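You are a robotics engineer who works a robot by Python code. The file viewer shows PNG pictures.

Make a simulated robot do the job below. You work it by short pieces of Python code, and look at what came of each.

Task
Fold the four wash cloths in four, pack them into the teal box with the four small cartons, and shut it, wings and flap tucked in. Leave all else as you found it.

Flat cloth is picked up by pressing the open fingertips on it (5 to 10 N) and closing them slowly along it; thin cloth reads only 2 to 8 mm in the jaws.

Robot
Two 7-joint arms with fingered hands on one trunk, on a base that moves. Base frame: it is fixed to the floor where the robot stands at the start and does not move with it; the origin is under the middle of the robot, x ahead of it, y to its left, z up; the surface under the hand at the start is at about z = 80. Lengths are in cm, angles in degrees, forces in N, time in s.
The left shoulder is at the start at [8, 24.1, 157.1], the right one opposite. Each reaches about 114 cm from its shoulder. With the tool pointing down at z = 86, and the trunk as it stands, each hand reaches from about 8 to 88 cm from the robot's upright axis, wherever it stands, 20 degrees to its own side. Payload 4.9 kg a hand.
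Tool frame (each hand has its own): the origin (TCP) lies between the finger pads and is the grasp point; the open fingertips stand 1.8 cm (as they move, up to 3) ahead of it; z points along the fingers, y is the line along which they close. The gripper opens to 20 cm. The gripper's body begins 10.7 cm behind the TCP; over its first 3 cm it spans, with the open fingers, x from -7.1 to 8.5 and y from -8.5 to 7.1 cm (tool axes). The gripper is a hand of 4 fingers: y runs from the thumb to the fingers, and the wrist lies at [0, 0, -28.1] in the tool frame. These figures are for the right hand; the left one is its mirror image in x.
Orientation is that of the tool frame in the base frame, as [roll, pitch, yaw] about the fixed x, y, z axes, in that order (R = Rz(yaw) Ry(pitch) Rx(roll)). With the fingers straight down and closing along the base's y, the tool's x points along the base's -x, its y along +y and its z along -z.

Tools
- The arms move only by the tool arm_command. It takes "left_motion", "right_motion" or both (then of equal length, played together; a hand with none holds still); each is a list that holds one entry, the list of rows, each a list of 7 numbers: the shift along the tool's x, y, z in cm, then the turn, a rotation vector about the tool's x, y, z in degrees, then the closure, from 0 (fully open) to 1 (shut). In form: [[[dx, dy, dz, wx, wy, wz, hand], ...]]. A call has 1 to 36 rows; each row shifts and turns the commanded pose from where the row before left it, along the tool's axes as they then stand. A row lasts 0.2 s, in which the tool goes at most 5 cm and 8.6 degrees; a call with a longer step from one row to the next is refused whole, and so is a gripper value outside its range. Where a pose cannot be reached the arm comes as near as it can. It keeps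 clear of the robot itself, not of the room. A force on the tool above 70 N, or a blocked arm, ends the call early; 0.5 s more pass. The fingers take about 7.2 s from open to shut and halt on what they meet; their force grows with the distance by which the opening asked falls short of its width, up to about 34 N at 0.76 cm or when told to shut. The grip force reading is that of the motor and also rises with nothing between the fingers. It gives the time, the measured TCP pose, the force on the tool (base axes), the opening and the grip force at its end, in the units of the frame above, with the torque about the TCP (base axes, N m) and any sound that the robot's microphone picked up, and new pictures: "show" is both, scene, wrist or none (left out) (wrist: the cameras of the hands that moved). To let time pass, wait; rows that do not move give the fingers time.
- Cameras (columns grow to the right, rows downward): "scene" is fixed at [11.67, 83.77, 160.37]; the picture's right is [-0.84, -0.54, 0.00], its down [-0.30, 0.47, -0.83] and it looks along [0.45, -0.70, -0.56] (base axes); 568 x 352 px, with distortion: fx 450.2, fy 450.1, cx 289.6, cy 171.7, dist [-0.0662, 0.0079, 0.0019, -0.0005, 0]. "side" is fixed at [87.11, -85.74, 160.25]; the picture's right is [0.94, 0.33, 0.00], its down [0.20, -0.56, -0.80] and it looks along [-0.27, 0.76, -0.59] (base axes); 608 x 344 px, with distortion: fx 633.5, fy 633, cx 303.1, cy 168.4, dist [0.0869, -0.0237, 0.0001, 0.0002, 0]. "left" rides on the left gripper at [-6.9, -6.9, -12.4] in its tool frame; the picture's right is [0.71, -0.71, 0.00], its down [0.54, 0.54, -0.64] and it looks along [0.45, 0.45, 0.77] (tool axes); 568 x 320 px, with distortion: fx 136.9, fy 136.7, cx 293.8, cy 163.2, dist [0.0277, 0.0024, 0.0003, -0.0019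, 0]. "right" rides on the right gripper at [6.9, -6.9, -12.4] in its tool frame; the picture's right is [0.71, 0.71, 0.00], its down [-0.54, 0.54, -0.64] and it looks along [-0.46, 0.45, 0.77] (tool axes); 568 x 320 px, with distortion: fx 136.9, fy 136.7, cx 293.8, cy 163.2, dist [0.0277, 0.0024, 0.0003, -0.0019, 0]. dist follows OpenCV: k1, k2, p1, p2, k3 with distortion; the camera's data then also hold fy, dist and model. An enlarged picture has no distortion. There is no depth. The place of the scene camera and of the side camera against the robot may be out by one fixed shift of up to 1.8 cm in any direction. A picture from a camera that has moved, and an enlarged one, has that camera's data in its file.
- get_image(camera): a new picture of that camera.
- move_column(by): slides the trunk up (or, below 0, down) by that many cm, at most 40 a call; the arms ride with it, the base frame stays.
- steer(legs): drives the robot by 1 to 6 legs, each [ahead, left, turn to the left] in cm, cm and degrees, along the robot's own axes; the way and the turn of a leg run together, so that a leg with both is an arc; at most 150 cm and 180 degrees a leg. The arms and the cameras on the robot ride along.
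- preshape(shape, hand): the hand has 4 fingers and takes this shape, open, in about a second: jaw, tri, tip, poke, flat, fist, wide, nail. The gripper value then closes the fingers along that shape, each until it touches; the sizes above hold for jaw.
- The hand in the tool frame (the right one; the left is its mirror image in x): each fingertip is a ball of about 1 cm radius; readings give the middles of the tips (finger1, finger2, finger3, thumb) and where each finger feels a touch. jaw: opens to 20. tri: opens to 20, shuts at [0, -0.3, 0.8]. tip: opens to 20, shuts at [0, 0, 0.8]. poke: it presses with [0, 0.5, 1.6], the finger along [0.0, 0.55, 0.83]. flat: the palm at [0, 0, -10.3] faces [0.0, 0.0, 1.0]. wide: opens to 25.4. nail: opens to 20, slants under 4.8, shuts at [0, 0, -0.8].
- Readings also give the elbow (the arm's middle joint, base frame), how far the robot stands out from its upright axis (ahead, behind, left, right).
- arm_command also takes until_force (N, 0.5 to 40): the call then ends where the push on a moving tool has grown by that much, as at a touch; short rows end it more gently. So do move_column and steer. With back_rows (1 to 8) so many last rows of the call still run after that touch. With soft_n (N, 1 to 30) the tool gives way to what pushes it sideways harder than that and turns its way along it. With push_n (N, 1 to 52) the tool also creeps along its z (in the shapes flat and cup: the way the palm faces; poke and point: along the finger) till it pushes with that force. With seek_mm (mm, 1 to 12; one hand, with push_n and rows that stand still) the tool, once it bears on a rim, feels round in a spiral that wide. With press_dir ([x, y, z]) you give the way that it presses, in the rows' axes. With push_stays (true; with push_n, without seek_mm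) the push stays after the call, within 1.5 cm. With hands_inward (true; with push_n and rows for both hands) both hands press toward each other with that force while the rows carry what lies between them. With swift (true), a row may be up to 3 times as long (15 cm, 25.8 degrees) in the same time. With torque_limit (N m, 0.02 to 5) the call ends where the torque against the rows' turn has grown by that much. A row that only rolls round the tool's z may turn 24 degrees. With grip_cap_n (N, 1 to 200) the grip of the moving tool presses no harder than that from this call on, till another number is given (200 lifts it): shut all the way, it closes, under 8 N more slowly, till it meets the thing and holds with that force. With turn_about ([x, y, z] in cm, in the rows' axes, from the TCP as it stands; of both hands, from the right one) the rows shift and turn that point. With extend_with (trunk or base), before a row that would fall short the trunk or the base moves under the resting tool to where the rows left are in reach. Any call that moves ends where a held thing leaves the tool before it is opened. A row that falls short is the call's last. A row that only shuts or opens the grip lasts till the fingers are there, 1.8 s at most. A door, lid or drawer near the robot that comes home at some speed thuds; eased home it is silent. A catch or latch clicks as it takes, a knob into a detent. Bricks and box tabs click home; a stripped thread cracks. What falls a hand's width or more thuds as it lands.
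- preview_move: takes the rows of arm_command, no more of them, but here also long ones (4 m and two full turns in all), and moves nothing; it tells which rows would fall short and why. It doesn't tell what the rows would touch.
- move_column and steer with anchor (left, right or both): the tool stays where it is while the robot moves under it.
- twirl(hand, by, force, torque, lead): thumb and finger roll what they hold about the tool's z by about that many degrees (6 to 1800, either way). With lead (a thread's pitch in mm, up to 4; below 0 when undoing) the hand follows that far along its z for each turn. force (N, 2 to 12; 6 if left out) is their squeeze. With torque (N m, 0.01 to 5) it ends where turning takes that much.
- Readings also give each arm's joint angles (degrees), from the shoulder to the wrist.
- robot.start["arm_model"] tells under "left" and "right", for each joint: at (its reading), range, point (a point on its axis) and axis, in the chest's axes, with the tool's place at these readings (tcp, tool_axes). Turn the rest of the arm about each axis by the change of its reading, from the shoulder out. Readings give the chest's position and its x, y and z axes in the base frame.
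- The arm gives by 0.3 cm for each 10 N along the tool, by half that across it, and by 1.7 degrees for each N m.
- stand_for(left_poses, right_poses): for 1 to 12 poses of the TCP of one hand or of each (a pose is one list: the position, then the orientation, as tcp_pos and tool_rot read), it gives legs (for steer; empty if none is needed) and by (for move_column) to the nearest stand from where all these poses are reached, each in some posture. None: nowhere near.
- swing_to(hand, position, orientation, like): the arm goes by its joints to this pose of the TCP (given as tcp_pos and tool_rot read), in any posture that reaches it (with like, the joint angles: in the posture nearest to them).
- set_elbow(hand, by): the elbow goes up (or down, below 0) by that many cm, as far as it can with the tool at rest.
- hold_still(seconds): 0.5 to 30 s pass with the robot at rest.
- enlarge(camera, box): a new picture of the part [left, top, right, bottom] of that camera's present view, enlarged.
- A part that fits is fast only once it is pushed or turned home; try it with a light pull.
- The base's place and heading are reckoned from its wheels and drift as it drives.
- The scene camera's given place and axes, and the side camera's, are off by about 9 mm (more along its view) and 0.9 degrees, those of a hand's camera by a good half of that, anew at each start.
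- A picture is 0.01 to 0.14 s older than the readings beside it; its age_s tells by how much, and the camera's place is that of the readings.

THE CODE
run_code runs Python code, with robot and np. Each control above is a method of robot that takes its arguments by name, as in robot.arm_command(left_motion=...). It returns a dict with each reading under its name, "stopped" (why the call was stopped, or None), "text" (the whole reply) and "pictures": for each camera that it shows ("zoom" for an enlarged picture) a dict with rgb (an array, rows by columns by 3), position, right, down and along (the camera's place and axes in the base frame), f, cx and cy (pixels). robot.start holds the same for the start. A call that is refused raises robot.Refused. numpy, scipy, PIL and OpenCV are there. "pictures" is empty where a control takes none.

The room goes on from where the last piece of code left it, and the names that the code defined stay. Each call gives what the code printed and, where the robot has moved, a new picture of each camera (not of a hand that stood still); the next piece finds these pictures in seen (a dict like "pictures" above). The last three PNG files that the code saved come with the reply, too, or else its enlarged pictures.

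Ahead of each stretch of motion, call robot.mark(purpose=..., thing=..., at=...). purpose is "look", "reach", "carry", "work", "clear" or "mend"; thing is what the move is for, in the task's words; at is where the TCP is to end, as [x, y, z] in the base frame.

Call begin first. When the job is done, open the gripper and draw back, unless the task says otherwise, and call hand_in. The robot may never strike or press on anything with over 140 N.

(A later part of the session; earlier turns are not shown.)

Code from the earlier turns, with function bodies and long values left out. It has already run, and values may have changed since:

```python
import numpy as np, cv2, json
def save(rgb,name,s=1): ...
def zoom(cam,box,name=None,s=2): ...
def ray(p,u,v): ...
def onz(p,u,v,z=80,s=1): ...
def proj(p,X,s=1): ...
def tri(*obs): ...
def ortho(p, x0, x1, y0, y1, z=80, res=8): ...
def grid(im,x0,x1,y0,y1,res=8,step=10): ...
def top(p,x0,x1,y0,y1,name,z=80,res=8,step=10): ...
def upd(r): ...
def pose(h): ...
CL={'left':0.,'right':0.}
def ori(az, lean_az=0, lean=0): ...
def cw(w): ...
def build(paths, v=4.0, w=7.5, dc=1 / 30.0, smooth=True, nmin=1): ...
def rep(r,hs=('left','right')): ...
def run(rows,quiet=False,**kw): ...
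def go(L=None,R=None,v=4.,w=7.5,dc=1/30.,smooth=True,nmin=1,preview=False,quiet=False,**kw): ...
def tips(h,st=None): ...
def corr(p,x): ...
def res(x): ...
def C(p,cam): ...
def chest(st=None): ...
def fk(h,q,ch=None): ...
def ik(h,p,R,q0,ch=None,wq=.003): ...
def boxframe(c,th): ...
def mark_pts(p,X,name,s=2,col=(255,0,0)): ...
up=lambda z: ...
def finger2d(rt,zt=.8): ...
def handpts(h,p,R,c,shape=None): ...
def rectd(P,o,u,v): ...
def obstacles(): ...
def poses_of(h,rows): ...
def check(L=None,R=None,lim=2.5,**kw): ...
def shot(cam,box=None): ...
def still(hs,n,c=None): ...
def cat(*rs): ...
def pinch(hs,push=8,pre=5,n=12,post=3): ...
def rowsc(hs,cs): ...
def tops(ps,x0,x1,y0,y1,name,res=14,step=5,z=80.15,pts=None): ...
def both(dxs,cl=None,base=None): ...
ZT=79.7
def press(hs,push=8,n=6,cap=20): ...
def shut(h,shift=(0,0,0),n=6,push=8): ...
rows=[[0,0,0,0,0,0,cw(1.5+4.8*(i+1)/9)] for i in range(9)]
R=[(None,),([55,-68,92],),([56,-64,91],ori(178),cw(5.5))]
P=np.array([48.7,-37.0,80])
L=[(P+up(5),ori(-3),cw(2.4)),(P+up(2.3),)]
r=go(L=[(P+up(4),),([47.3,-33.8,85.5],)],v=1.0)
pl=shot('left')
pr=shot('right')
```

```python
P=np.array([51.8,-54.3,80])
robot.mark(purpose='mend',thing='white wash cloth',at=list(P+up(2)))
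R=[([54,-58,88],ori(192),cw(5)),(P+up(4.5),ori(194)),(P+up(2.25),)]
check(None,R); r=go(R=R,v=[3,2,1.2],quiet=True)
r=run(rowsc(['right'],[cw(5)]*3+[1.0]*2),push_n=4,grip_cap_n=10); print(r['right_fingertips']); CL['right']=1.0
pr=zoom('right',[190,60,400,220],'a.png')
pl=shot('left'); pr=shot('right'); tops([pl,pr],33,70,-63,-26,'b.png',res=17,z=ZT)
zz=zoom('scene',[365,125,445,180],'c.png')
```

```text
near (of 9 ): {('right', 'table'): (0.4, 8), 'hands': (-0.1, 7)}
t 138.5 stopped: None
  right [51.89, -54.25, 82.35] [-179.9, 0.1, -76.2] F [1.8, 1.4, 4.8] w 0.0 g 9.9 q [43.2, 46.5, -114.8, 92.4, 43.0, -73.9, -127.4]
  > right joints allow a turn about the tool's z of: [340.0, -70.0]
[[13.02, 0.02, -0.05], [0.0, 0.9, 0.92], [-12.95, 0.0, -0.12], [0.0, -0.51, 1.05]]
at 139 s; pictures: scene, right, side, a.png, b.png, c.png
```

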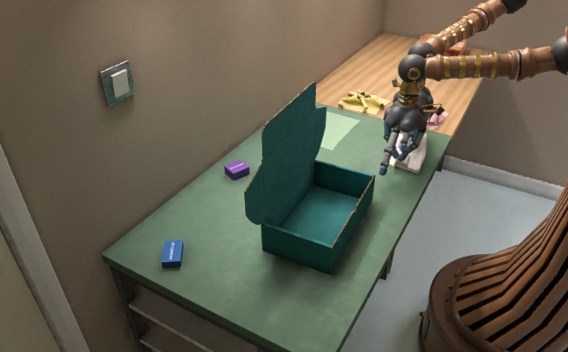

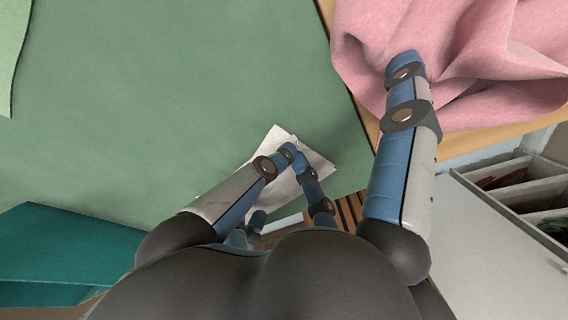

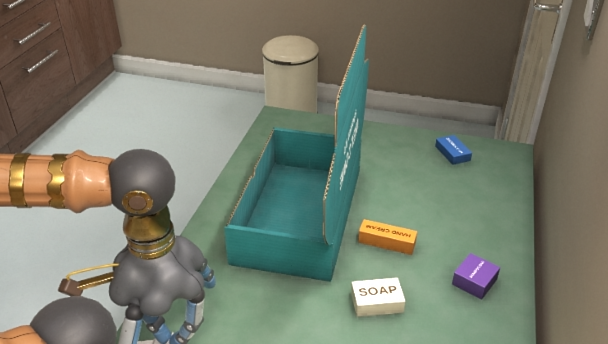

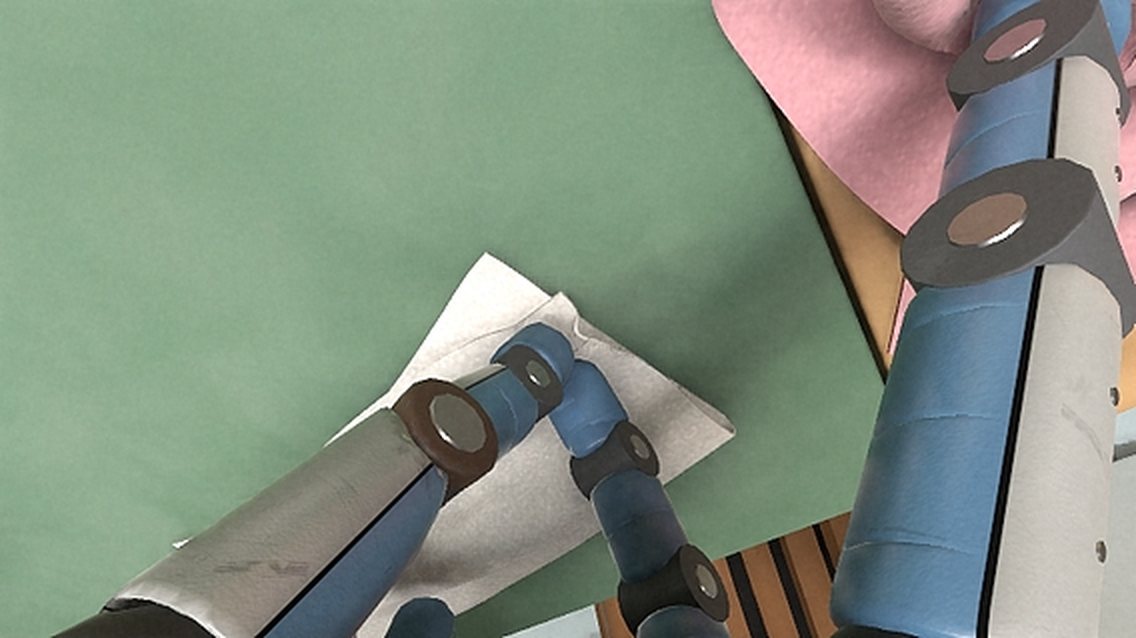

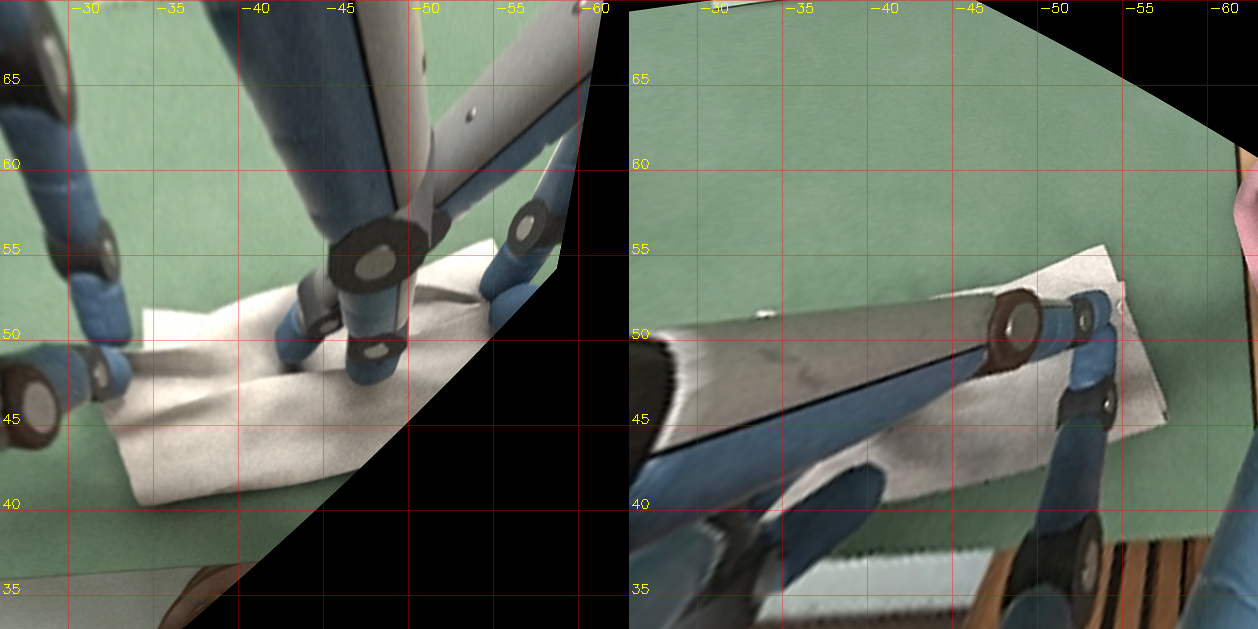

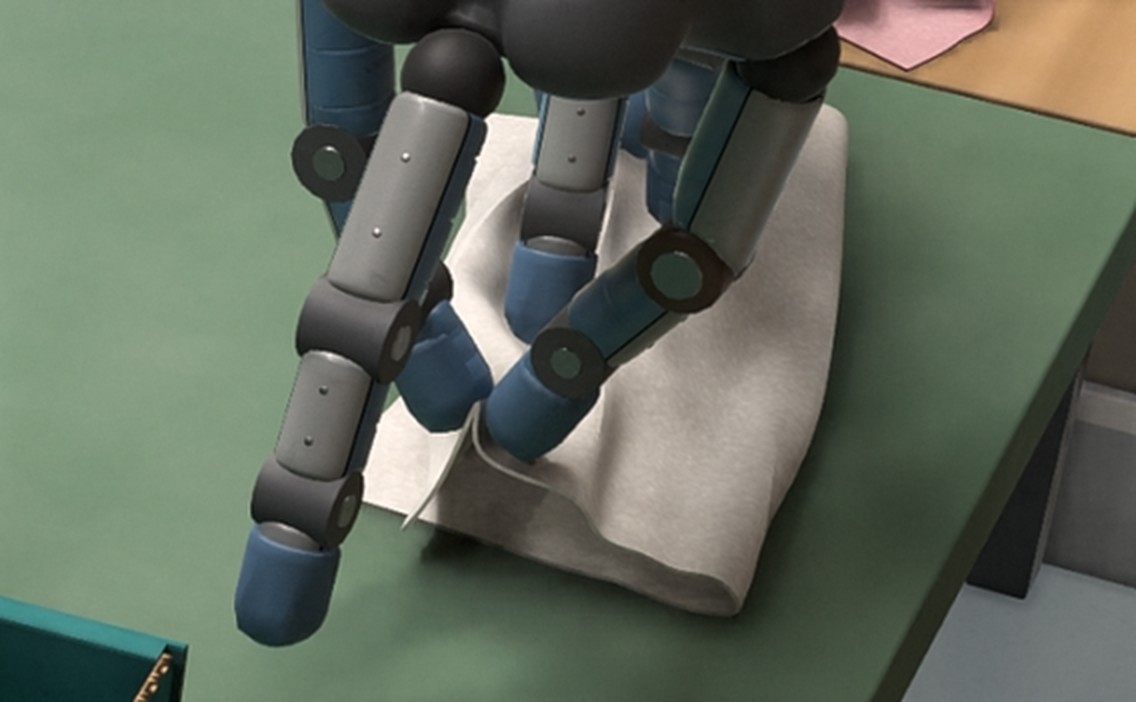

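```python
def pair(c,z,line,D,off=-11,flipL=False,flipR=True,cl=None,lean=(0,0)):
    # c: xy centre, line: azimuth from right hand to left hand
    d=np.array([np.cos(np.radians(line)),np.sin(np.radians(line)),0]); c=np.array([c[0],c[1],z],float)
    az=line-90+off
    return (c+d*D/2,ori(az+180*flipL,*lean),cl),(c-d*D/2,ori(az+180*flipR,*lean),cl)
def gop(ws,pre=None,lim=.3,**kw):
    L=[w[0] for w in ws]; R=[w[1] for w in ws]
    if check(L,R)<lim: print('NOT RUN'); return None
    return go(L,R,**kw)
robot.mark(purpose='mend',thing='white wash cloth',at=[50,-55,106])
ws=[(([46.5,-33.5,87],ori(-5),None),([52,-54.3,85.5],ori(186),None)),pair((49,-44),94,98,21.7),pair((52,-46),106,93.3,21.7)]
L=[w[0] for w in ws]; R=[w[1] for w in ws]
check(L,R); go(L,R,preview=True)
r=go(L,R,v=[1,2,2.5]); print(r['left_elbow'],r['right_elbow'])
zz=zoom('scene',[340,60,460,185],'c.png')
zs=zoom('side',[0,190,260,344],'a.png')
```

```text
near (of 14 ): {('left', 'front'): (2.2, 2), ('left', 'bR'): (2.4, 2), ('right', 'table'): (1.3, 0), 'hands': (0.7, 0)}
every row is in reach
left fingertips at the last pose, as now bent (base frame): [[49.7, -46.7, 105.3], [52.3, -35.2, 105.0], [52.9, -23.7, 105.4], [50.5, -35.1, 105.0]]
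right fingertips at the last pose, as now bent (base frame): [[50.8, -68.9, 105.5], [51.6, -56.7, 105.0], [54.0, -45.2, 105.2], [53.0, -56.8, 104.8]]
t 142.6 stopped: None
  left [51.33, -35.1, 106.01] [179.9, -0.3, 82.5] F [0.8, 1.1, -1.6] w 0.0 g 9.5 q [-84.2, 52.0, 99.5, 119.8, -52.3, -100.8, -42.8]
  right [52.46, -56.75, 105.81] [179.9, -0.1, -97.6] F [0.5, -0.9, -1.1] w 0.0 g 2.8 q [48.7, 52.9, -99.0, 118.1, 53.0, -100.1, -103.2]
  > left joints allow a turn about the tool's z of: [140.0, -240.0]
  > right joints allow a turn about the tool's z of: [290.0, -80.0]
[15.4, -56.0, 128.8] [34.4, -93.8, 129.4]
at 143 s; pictures: scene, right, left, side, c.png, a.png
```

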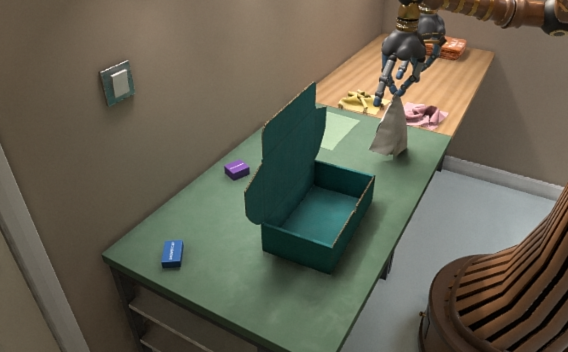

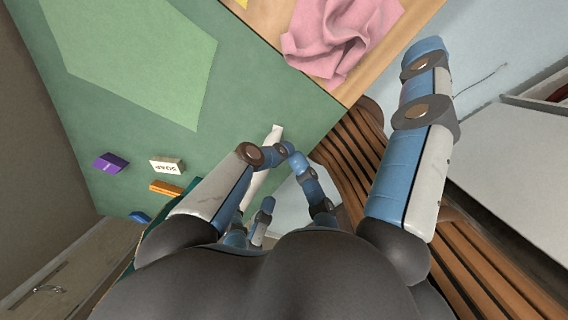

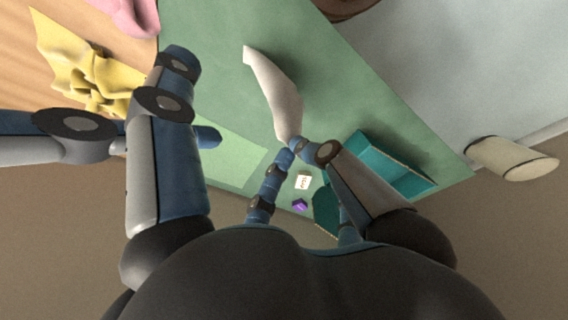

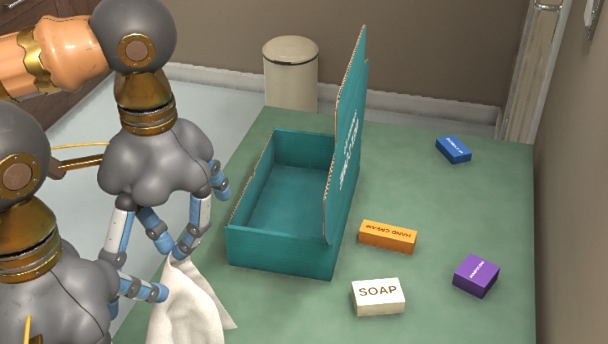

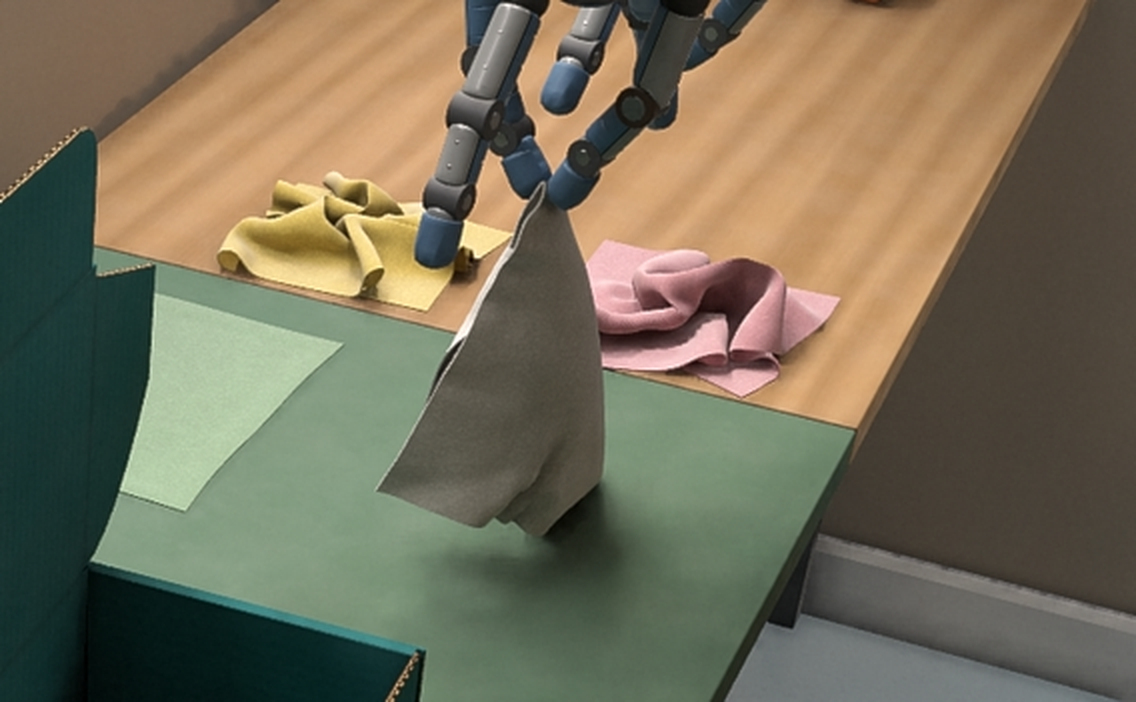

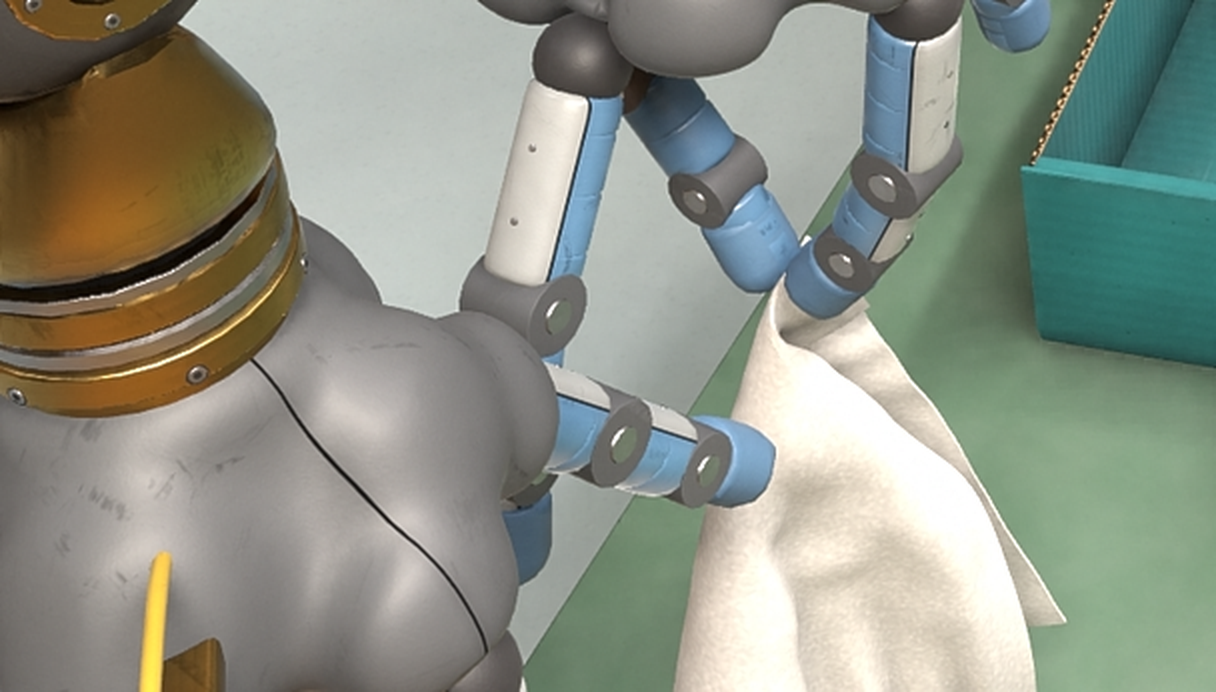

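```python
zz=zoom('scene',[360,85,425,165],'c.png'); 
pl=zoom('left',[210,30,340,160],'a.png'); pr=zoom('right',[220,110,320,230],'b.png')
```

```text
at 145 s; pictures: c.png, a.png, b.png
```

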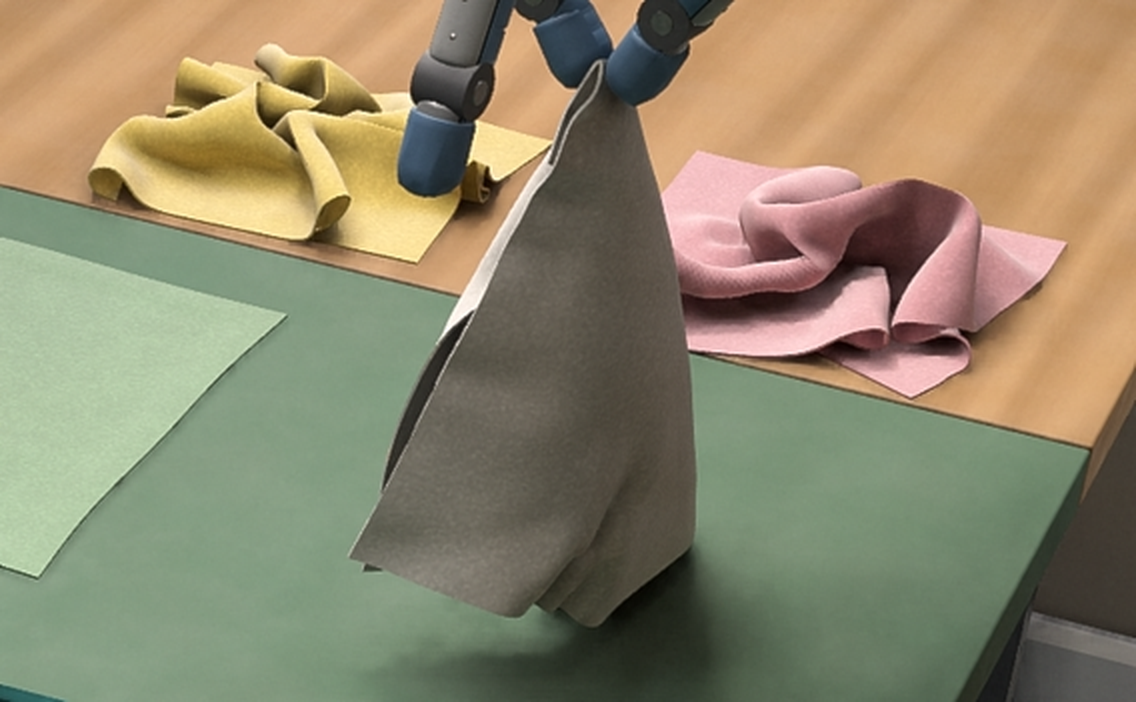

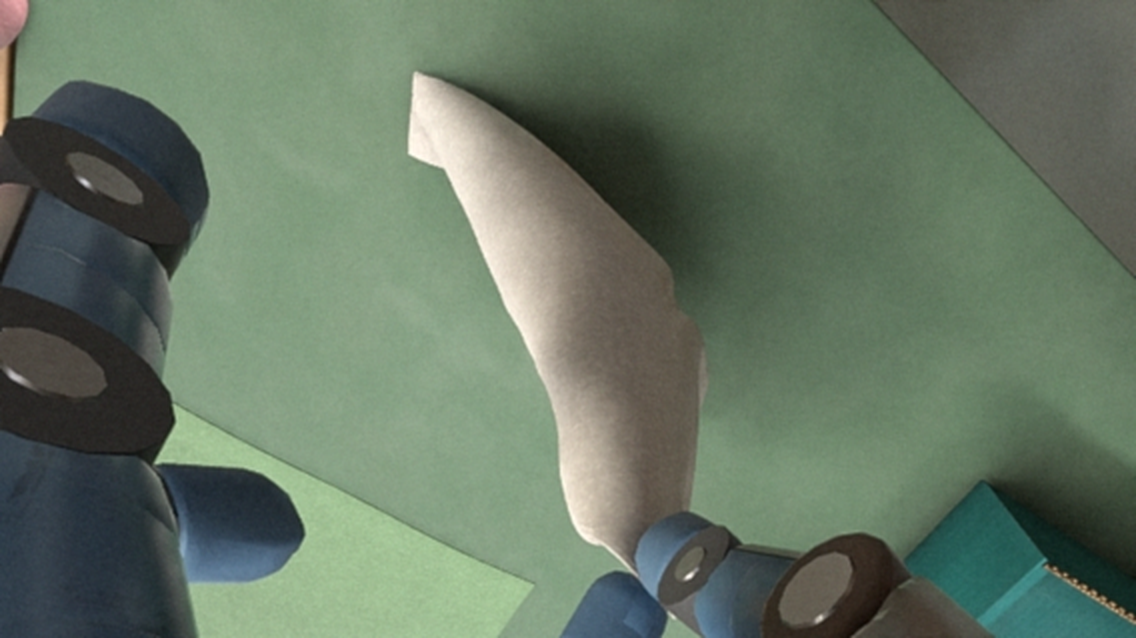

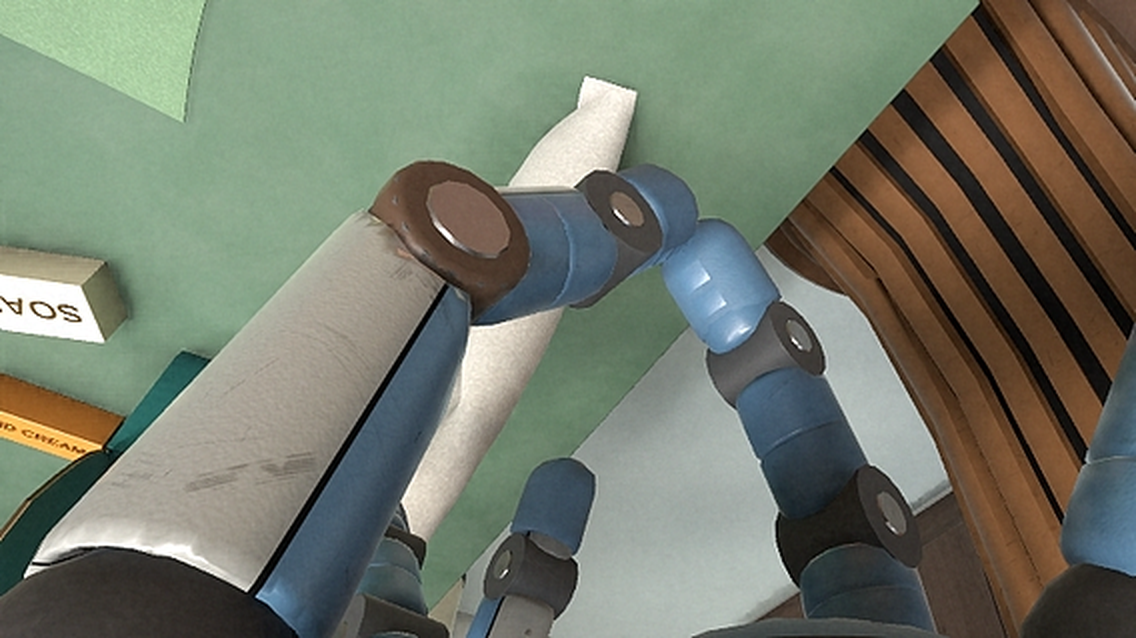

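```python
robot.mark(purpose='mend',thing='white wash cloth',at=[40,-55,114])
r=go(R=[([56,-62,105],None,cw(2)),([66,-70,100],ori(178),cw(5))],quiet=True)
r=upd(robot.move_column(by=8)); rep(r)
r=upd(robot.steer(legs=[[-10,-10,0]])); rep(r); print(r['robot x, y, heading'])
go(L=[([40,-54,114],ori(-50)),([43,-51,106],),([56,-38,87],ori(-30))],preview=True)
zz=zoom('scene',[350,40,480,185],'c.png')
```

```text
t 148.5 stopped: None
  left [51.38, -35.16, 113.91] [179.9, -0.3, 82.4] F [1.8, 1.1, -0.9] w 0.0 g 10.1 q [-84.3, 51.8, 99.6, 119.7, -52.2, -100.7, -42.7]
  right [66.03, -70.14, 108.03] [-179.6, -0.2, -92.2] F [0.2, -1.7, -0.2] w 5.0 g 0.0 q [52.1, 57.9, -96.8, 95.3, 56.8, -86.9, -131.4]
t 150.5 stopped: None
  left [41.32, -45.4, 114.02] [179.9, -0.5, 82.6] F [1.0, 1.7, -0.2] w 0.0 g 9.5 q [-84.3, 51.8, 99.6, 119.7, -52.2, -100.7, -42.7]
  right [56.1, -80.29, 108.11] [-179.5, -0.1, -92.1] F [-0.4, 0.8, -1.0] w 5.0 g 0.0 q [52.0, 57.9, -96.8, 95.2, 56.8, -86.9, -131.4]
[-9.82, -56.31, 0.4]
every row is in reach
left fingertips at the last pose, as now bent (base frame): [[50.3, -48.0, 86.3], [57.0, -38.4, 86.0], [61.9, -27.9, 86.2], [55.4, -37.6, 86.0]]
at 151 s; pictures: scene, right, left, side, c.png
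```

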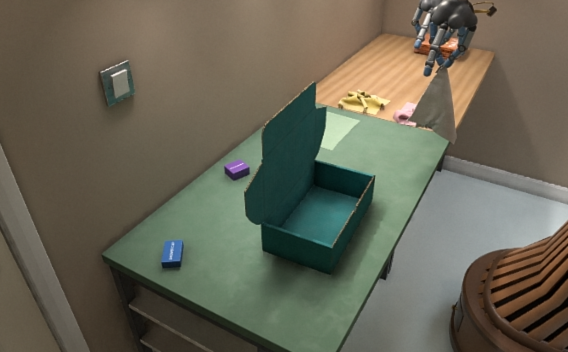

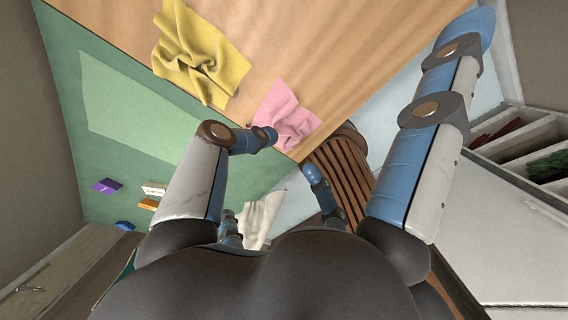

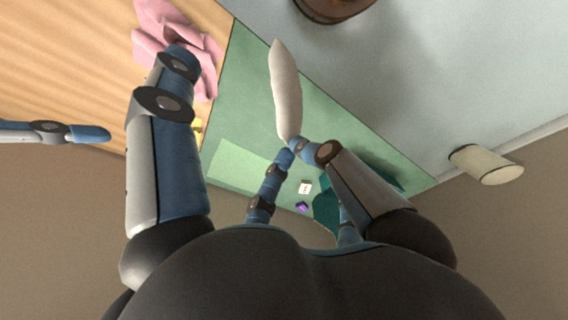

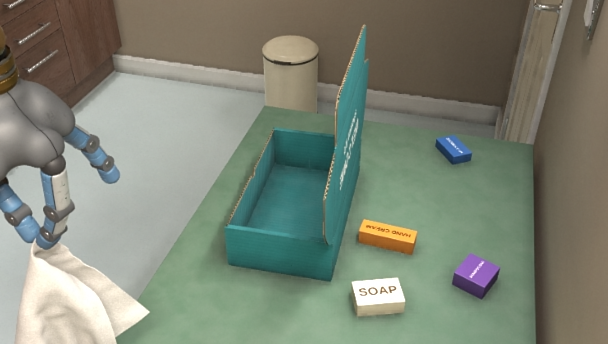

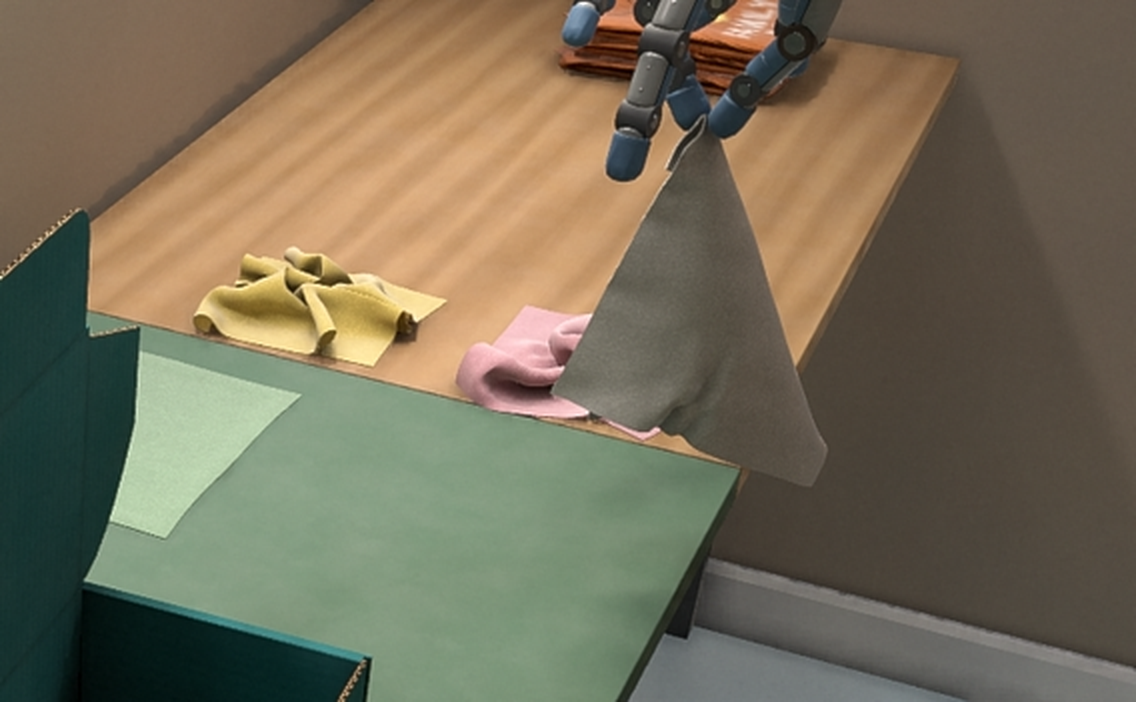

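```python
pl=seen['left']; pr=seen['right']
print('tip',tri((pl,277,41,1),(pr,287,190,1)))
sc=C(zz,'scene'); sd=C(seen['side'],'side')
print('apex',tri((sc,553,393,2),(sd,149,313,1)),'pinch',tri((sc,706,117,2),(sd,45,240,1)),pose('left')[0])
```

```text
tip (array([ 35.59, -54.11,  85.66]), [0.21053042204665706, 0.21053042204665634])
apex (array([ 47.64, -38.79,  95.06]), [1.04599076192063, 1.045990761920641]) pinch (array([ 42.58, -45.82, 112.46]), [0.3842606189467382, 0.38426061894674435]) [ 41.32 -45.4  114.02]
at 151 s; pictures: none, as the robot has not moved
```

```python
L=[([46,-56,113],ori(-50)),([48.3,-62,110],ori(-82)),([50,-57.5,104.5],),([54,-46.5,93],),([57,-38.5,86],)]
R=[([56,-85,106],),([58,-90,104],),(None,),([60,-84,100],),([61,-72,96],)]
if check(L,R)>1: r=go(L,R,v=[2.5,2.5,2,2,1.8],w=6); print(r['left_elbow'])
zz=zoom('scene',[340,100,460,185],'c.png')
pl=shot('left'); pr=shot('right'); tops([pl,pr],30,75,-70,-28,'b.png',res=15,z=ZT)
```

```text
near (of 38 ): {}
t 161.8 stopped: None
  left [57.22, -38.34, 85.94] [179.7, 0.1, 8.2] F [2.5, 0.9, 0.0] w 0.0 g 10.2 q [-46.5, 36.0, 79.8, 62.4, -36.7, -73.5, -101.2]
  right [61.1, -71.85, 96.04] [-179.6, -0.2, -92.1] F [-0.7, -0.6, -0.3] w 5.0 g 0.1 q [34.5, 51.8, -93.9, 71.6, 53.3, -75.4, -134.3]
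  > left joints allow a turn about the tool's z of: [80.0, -290.0]
  > right joints allow a turn about the tool's z of: [340.0, -40.0]
[19.4, -48.5, 129.2]
at 162 s; pictures: scene, right, left, side, c.png, b.png
```

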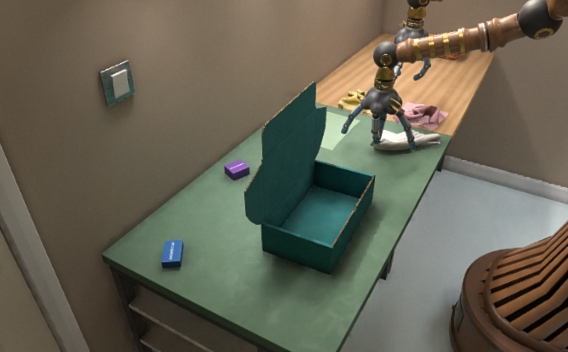

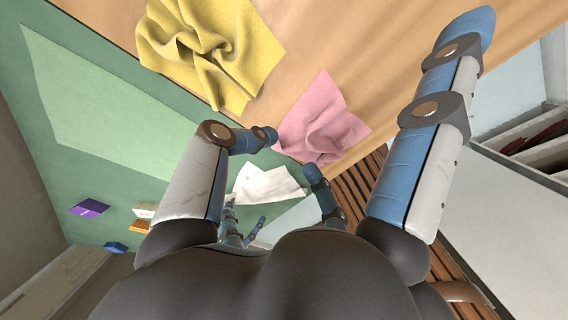

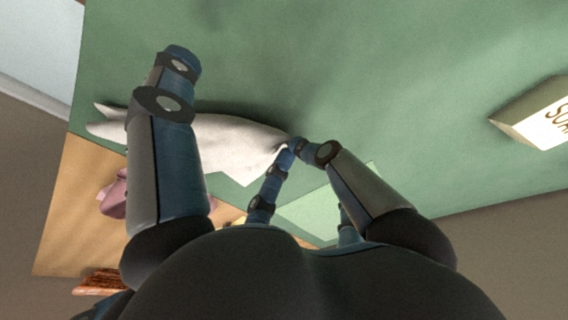

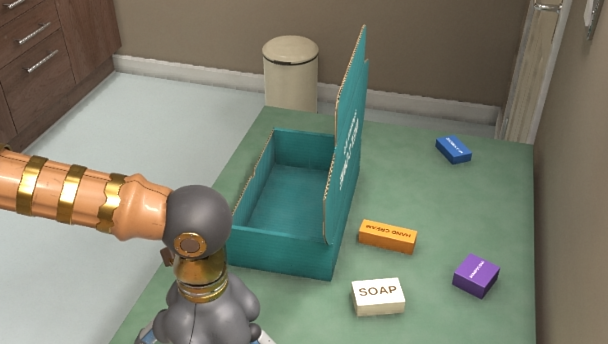

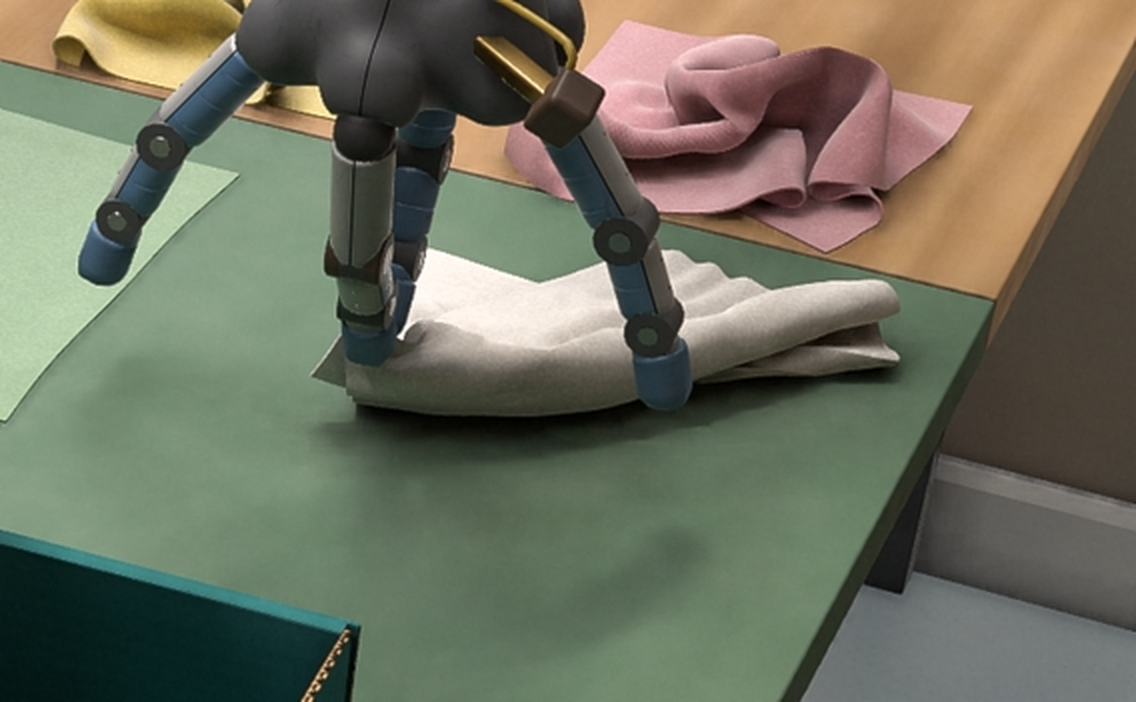

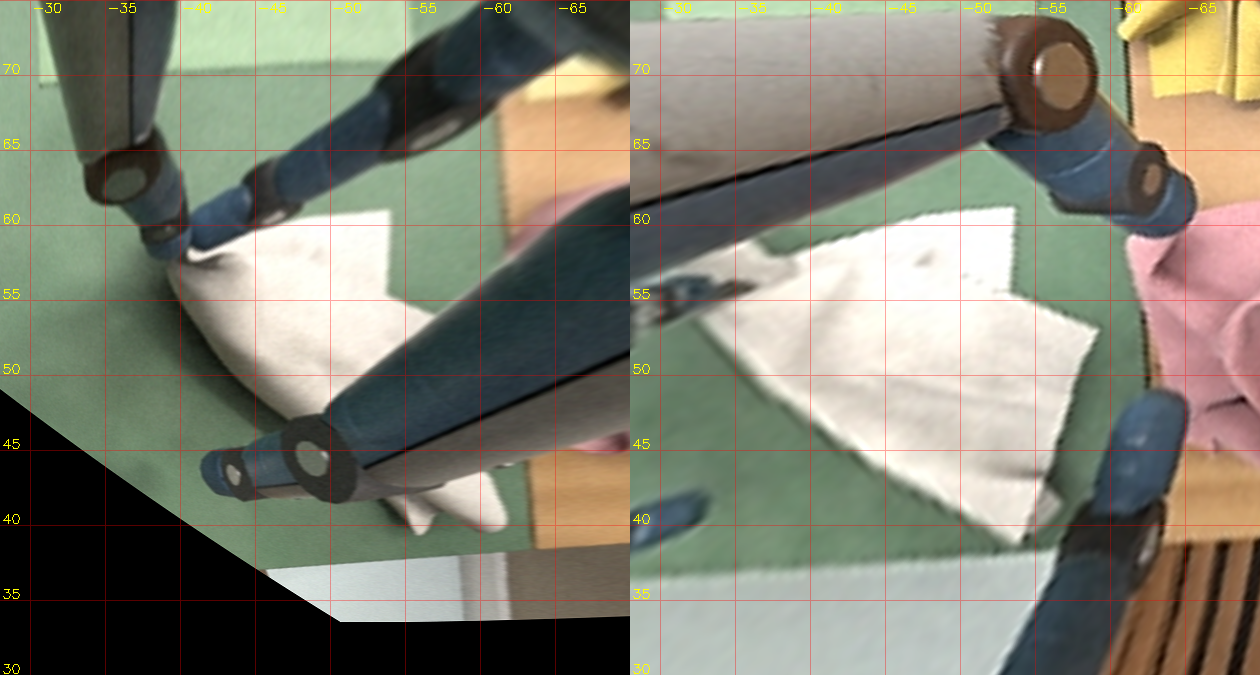

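```python
pr=zoom('right',[215,150,325,220],'a.png')
pl=zoom('left',[170,100,310,200],'b.png')
zz=zoom('scene',[365,120,445,155],'c.png')
```

```text
at 162 s; pictures: a.png, b.png, c.png
```

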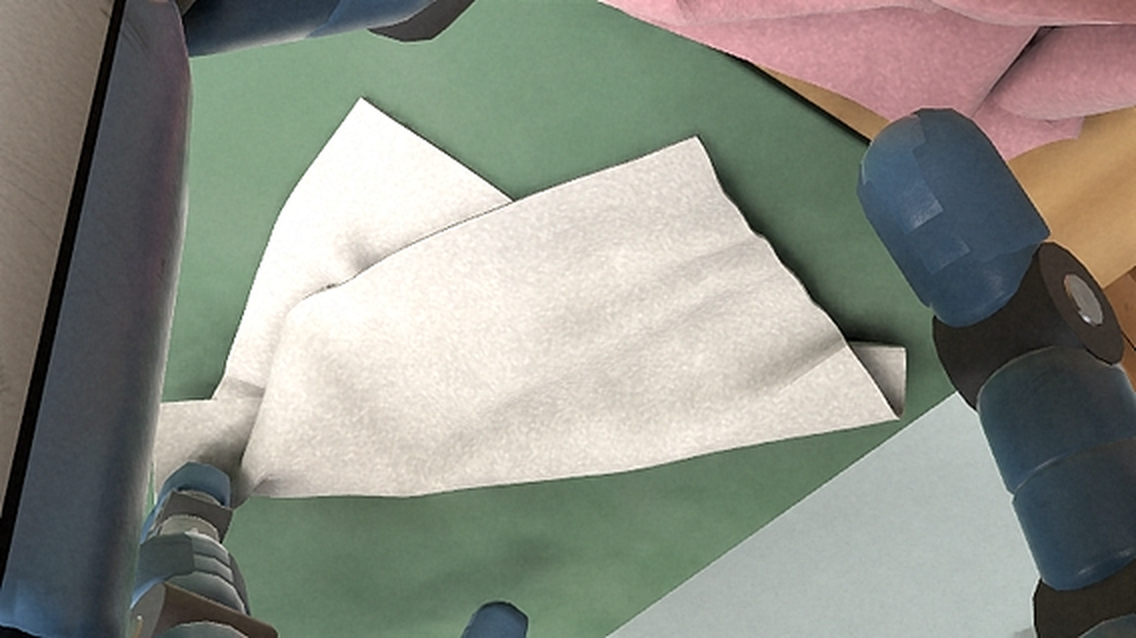

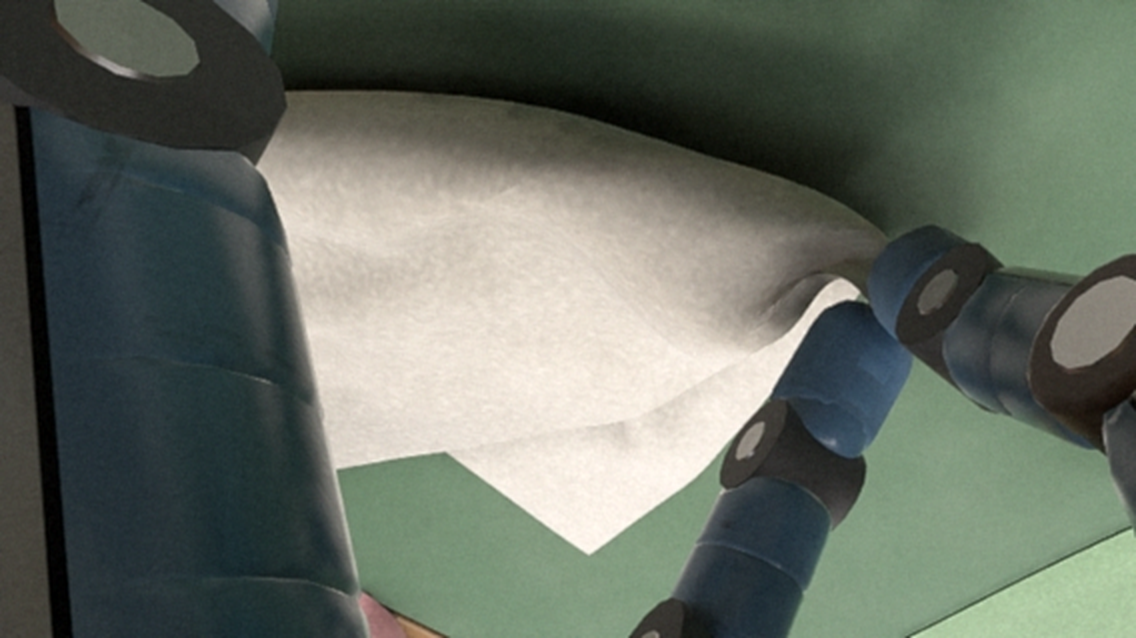

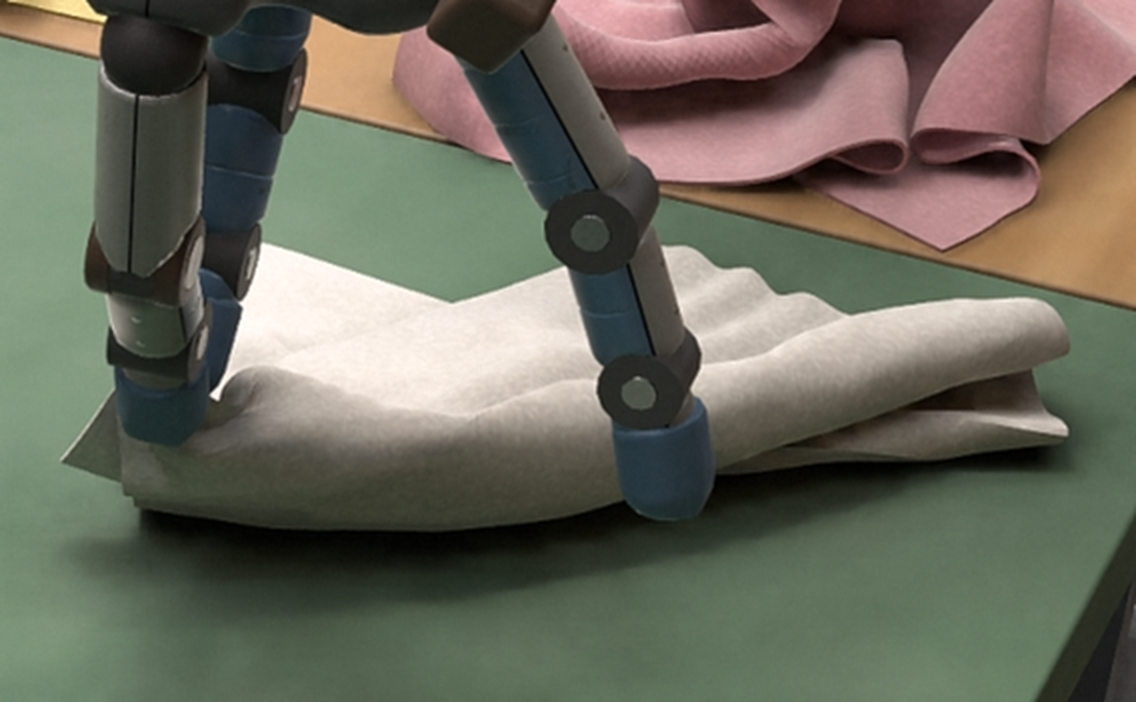

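```python
print(onz(pr,696,137,ZT+.2,2),onz(pr,513,201,ZT+.3,2),onz(pr,848,342,80.8,2))
P=np.array([49.4,-56.0,80])
for azl in (-50,-58,-65):
    L=[([57.5,-37.5,86],ori(azl)),(None,),(None,)]; R=[([51,-61,90],ori(163),cw(5.5)),(P+up(5),ori(160)),(P+up(2.3),)]
    if check(L,R)>.45: break
else: raise SystemExit
print(azl)
robot.mark(purpose='mend',thing='white wash cloth',at=list(P+up(2)))
r=go(L,R,v=[3,2,1.2],quiet=True)
r=run(rowsc(['right'],[cw(5.5)]*3+[1.0]*2),push_n=4,grip_cap_n=12); print(r['right_fingertips']); CL['right']=1.0
pr=zoom('right',[220,90,380,210],'a.png')
r=go(R=[(P+[0,0,6],)],v=1); print(r['right_fingertips'])
pr=zoom('right',[220,90,380,210],'b.png')
zz=zoom('scene',[355,110,455,170],'c.png')
```

```text
[ 52.98 -59.29  79.9 ] [ 55.49 -53.45  80.  ] [ 43.81 -56.53  80.8 ]
near (of 14 ): {('right', 'table'): (0.5, 13), 'hands': (1.3, 11)}
-50
t 169.6 stopped: None
  right [49.55, -55.95, 81.52] [-179.8, 0.0, -110.0] F [2.3, -0.8, 6.7] w 2.04 g 12.2 q [16.7, 37.9, -91.0, 59.4, 41.9, -65.5, -105.3]
  > right joints allow a turn about the tool's z of: [300.0, -80.0]
[[11.89, 0.05, 0.55], [-0.01, 0.42, 0.12], [-12.09, -0.06, 0.43], [-0.05, -1.45, 0.33]]
t 171.2 stopped: None
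  right [49.24, -56.11, 85.81] [180.0, 0.2, -109.9] F [-0.4, -0.3, -0.7] w 1.73 g 11.9 q [22.3, 38.5, -92.7, 69.0, 40.6, -71.8, -103.3]
  > right joints allow a turn about the tool's z of: [300.0, -80.0]
[[11.59, -0.02, 0.6], [-0.01, 0.42, 0.12], [-11.58, 0.07, 0.56], [0.0, -1.28, 0.37]]
at 171 s; pictures: scene, right, left, side, a.png, b.png, c.png
```

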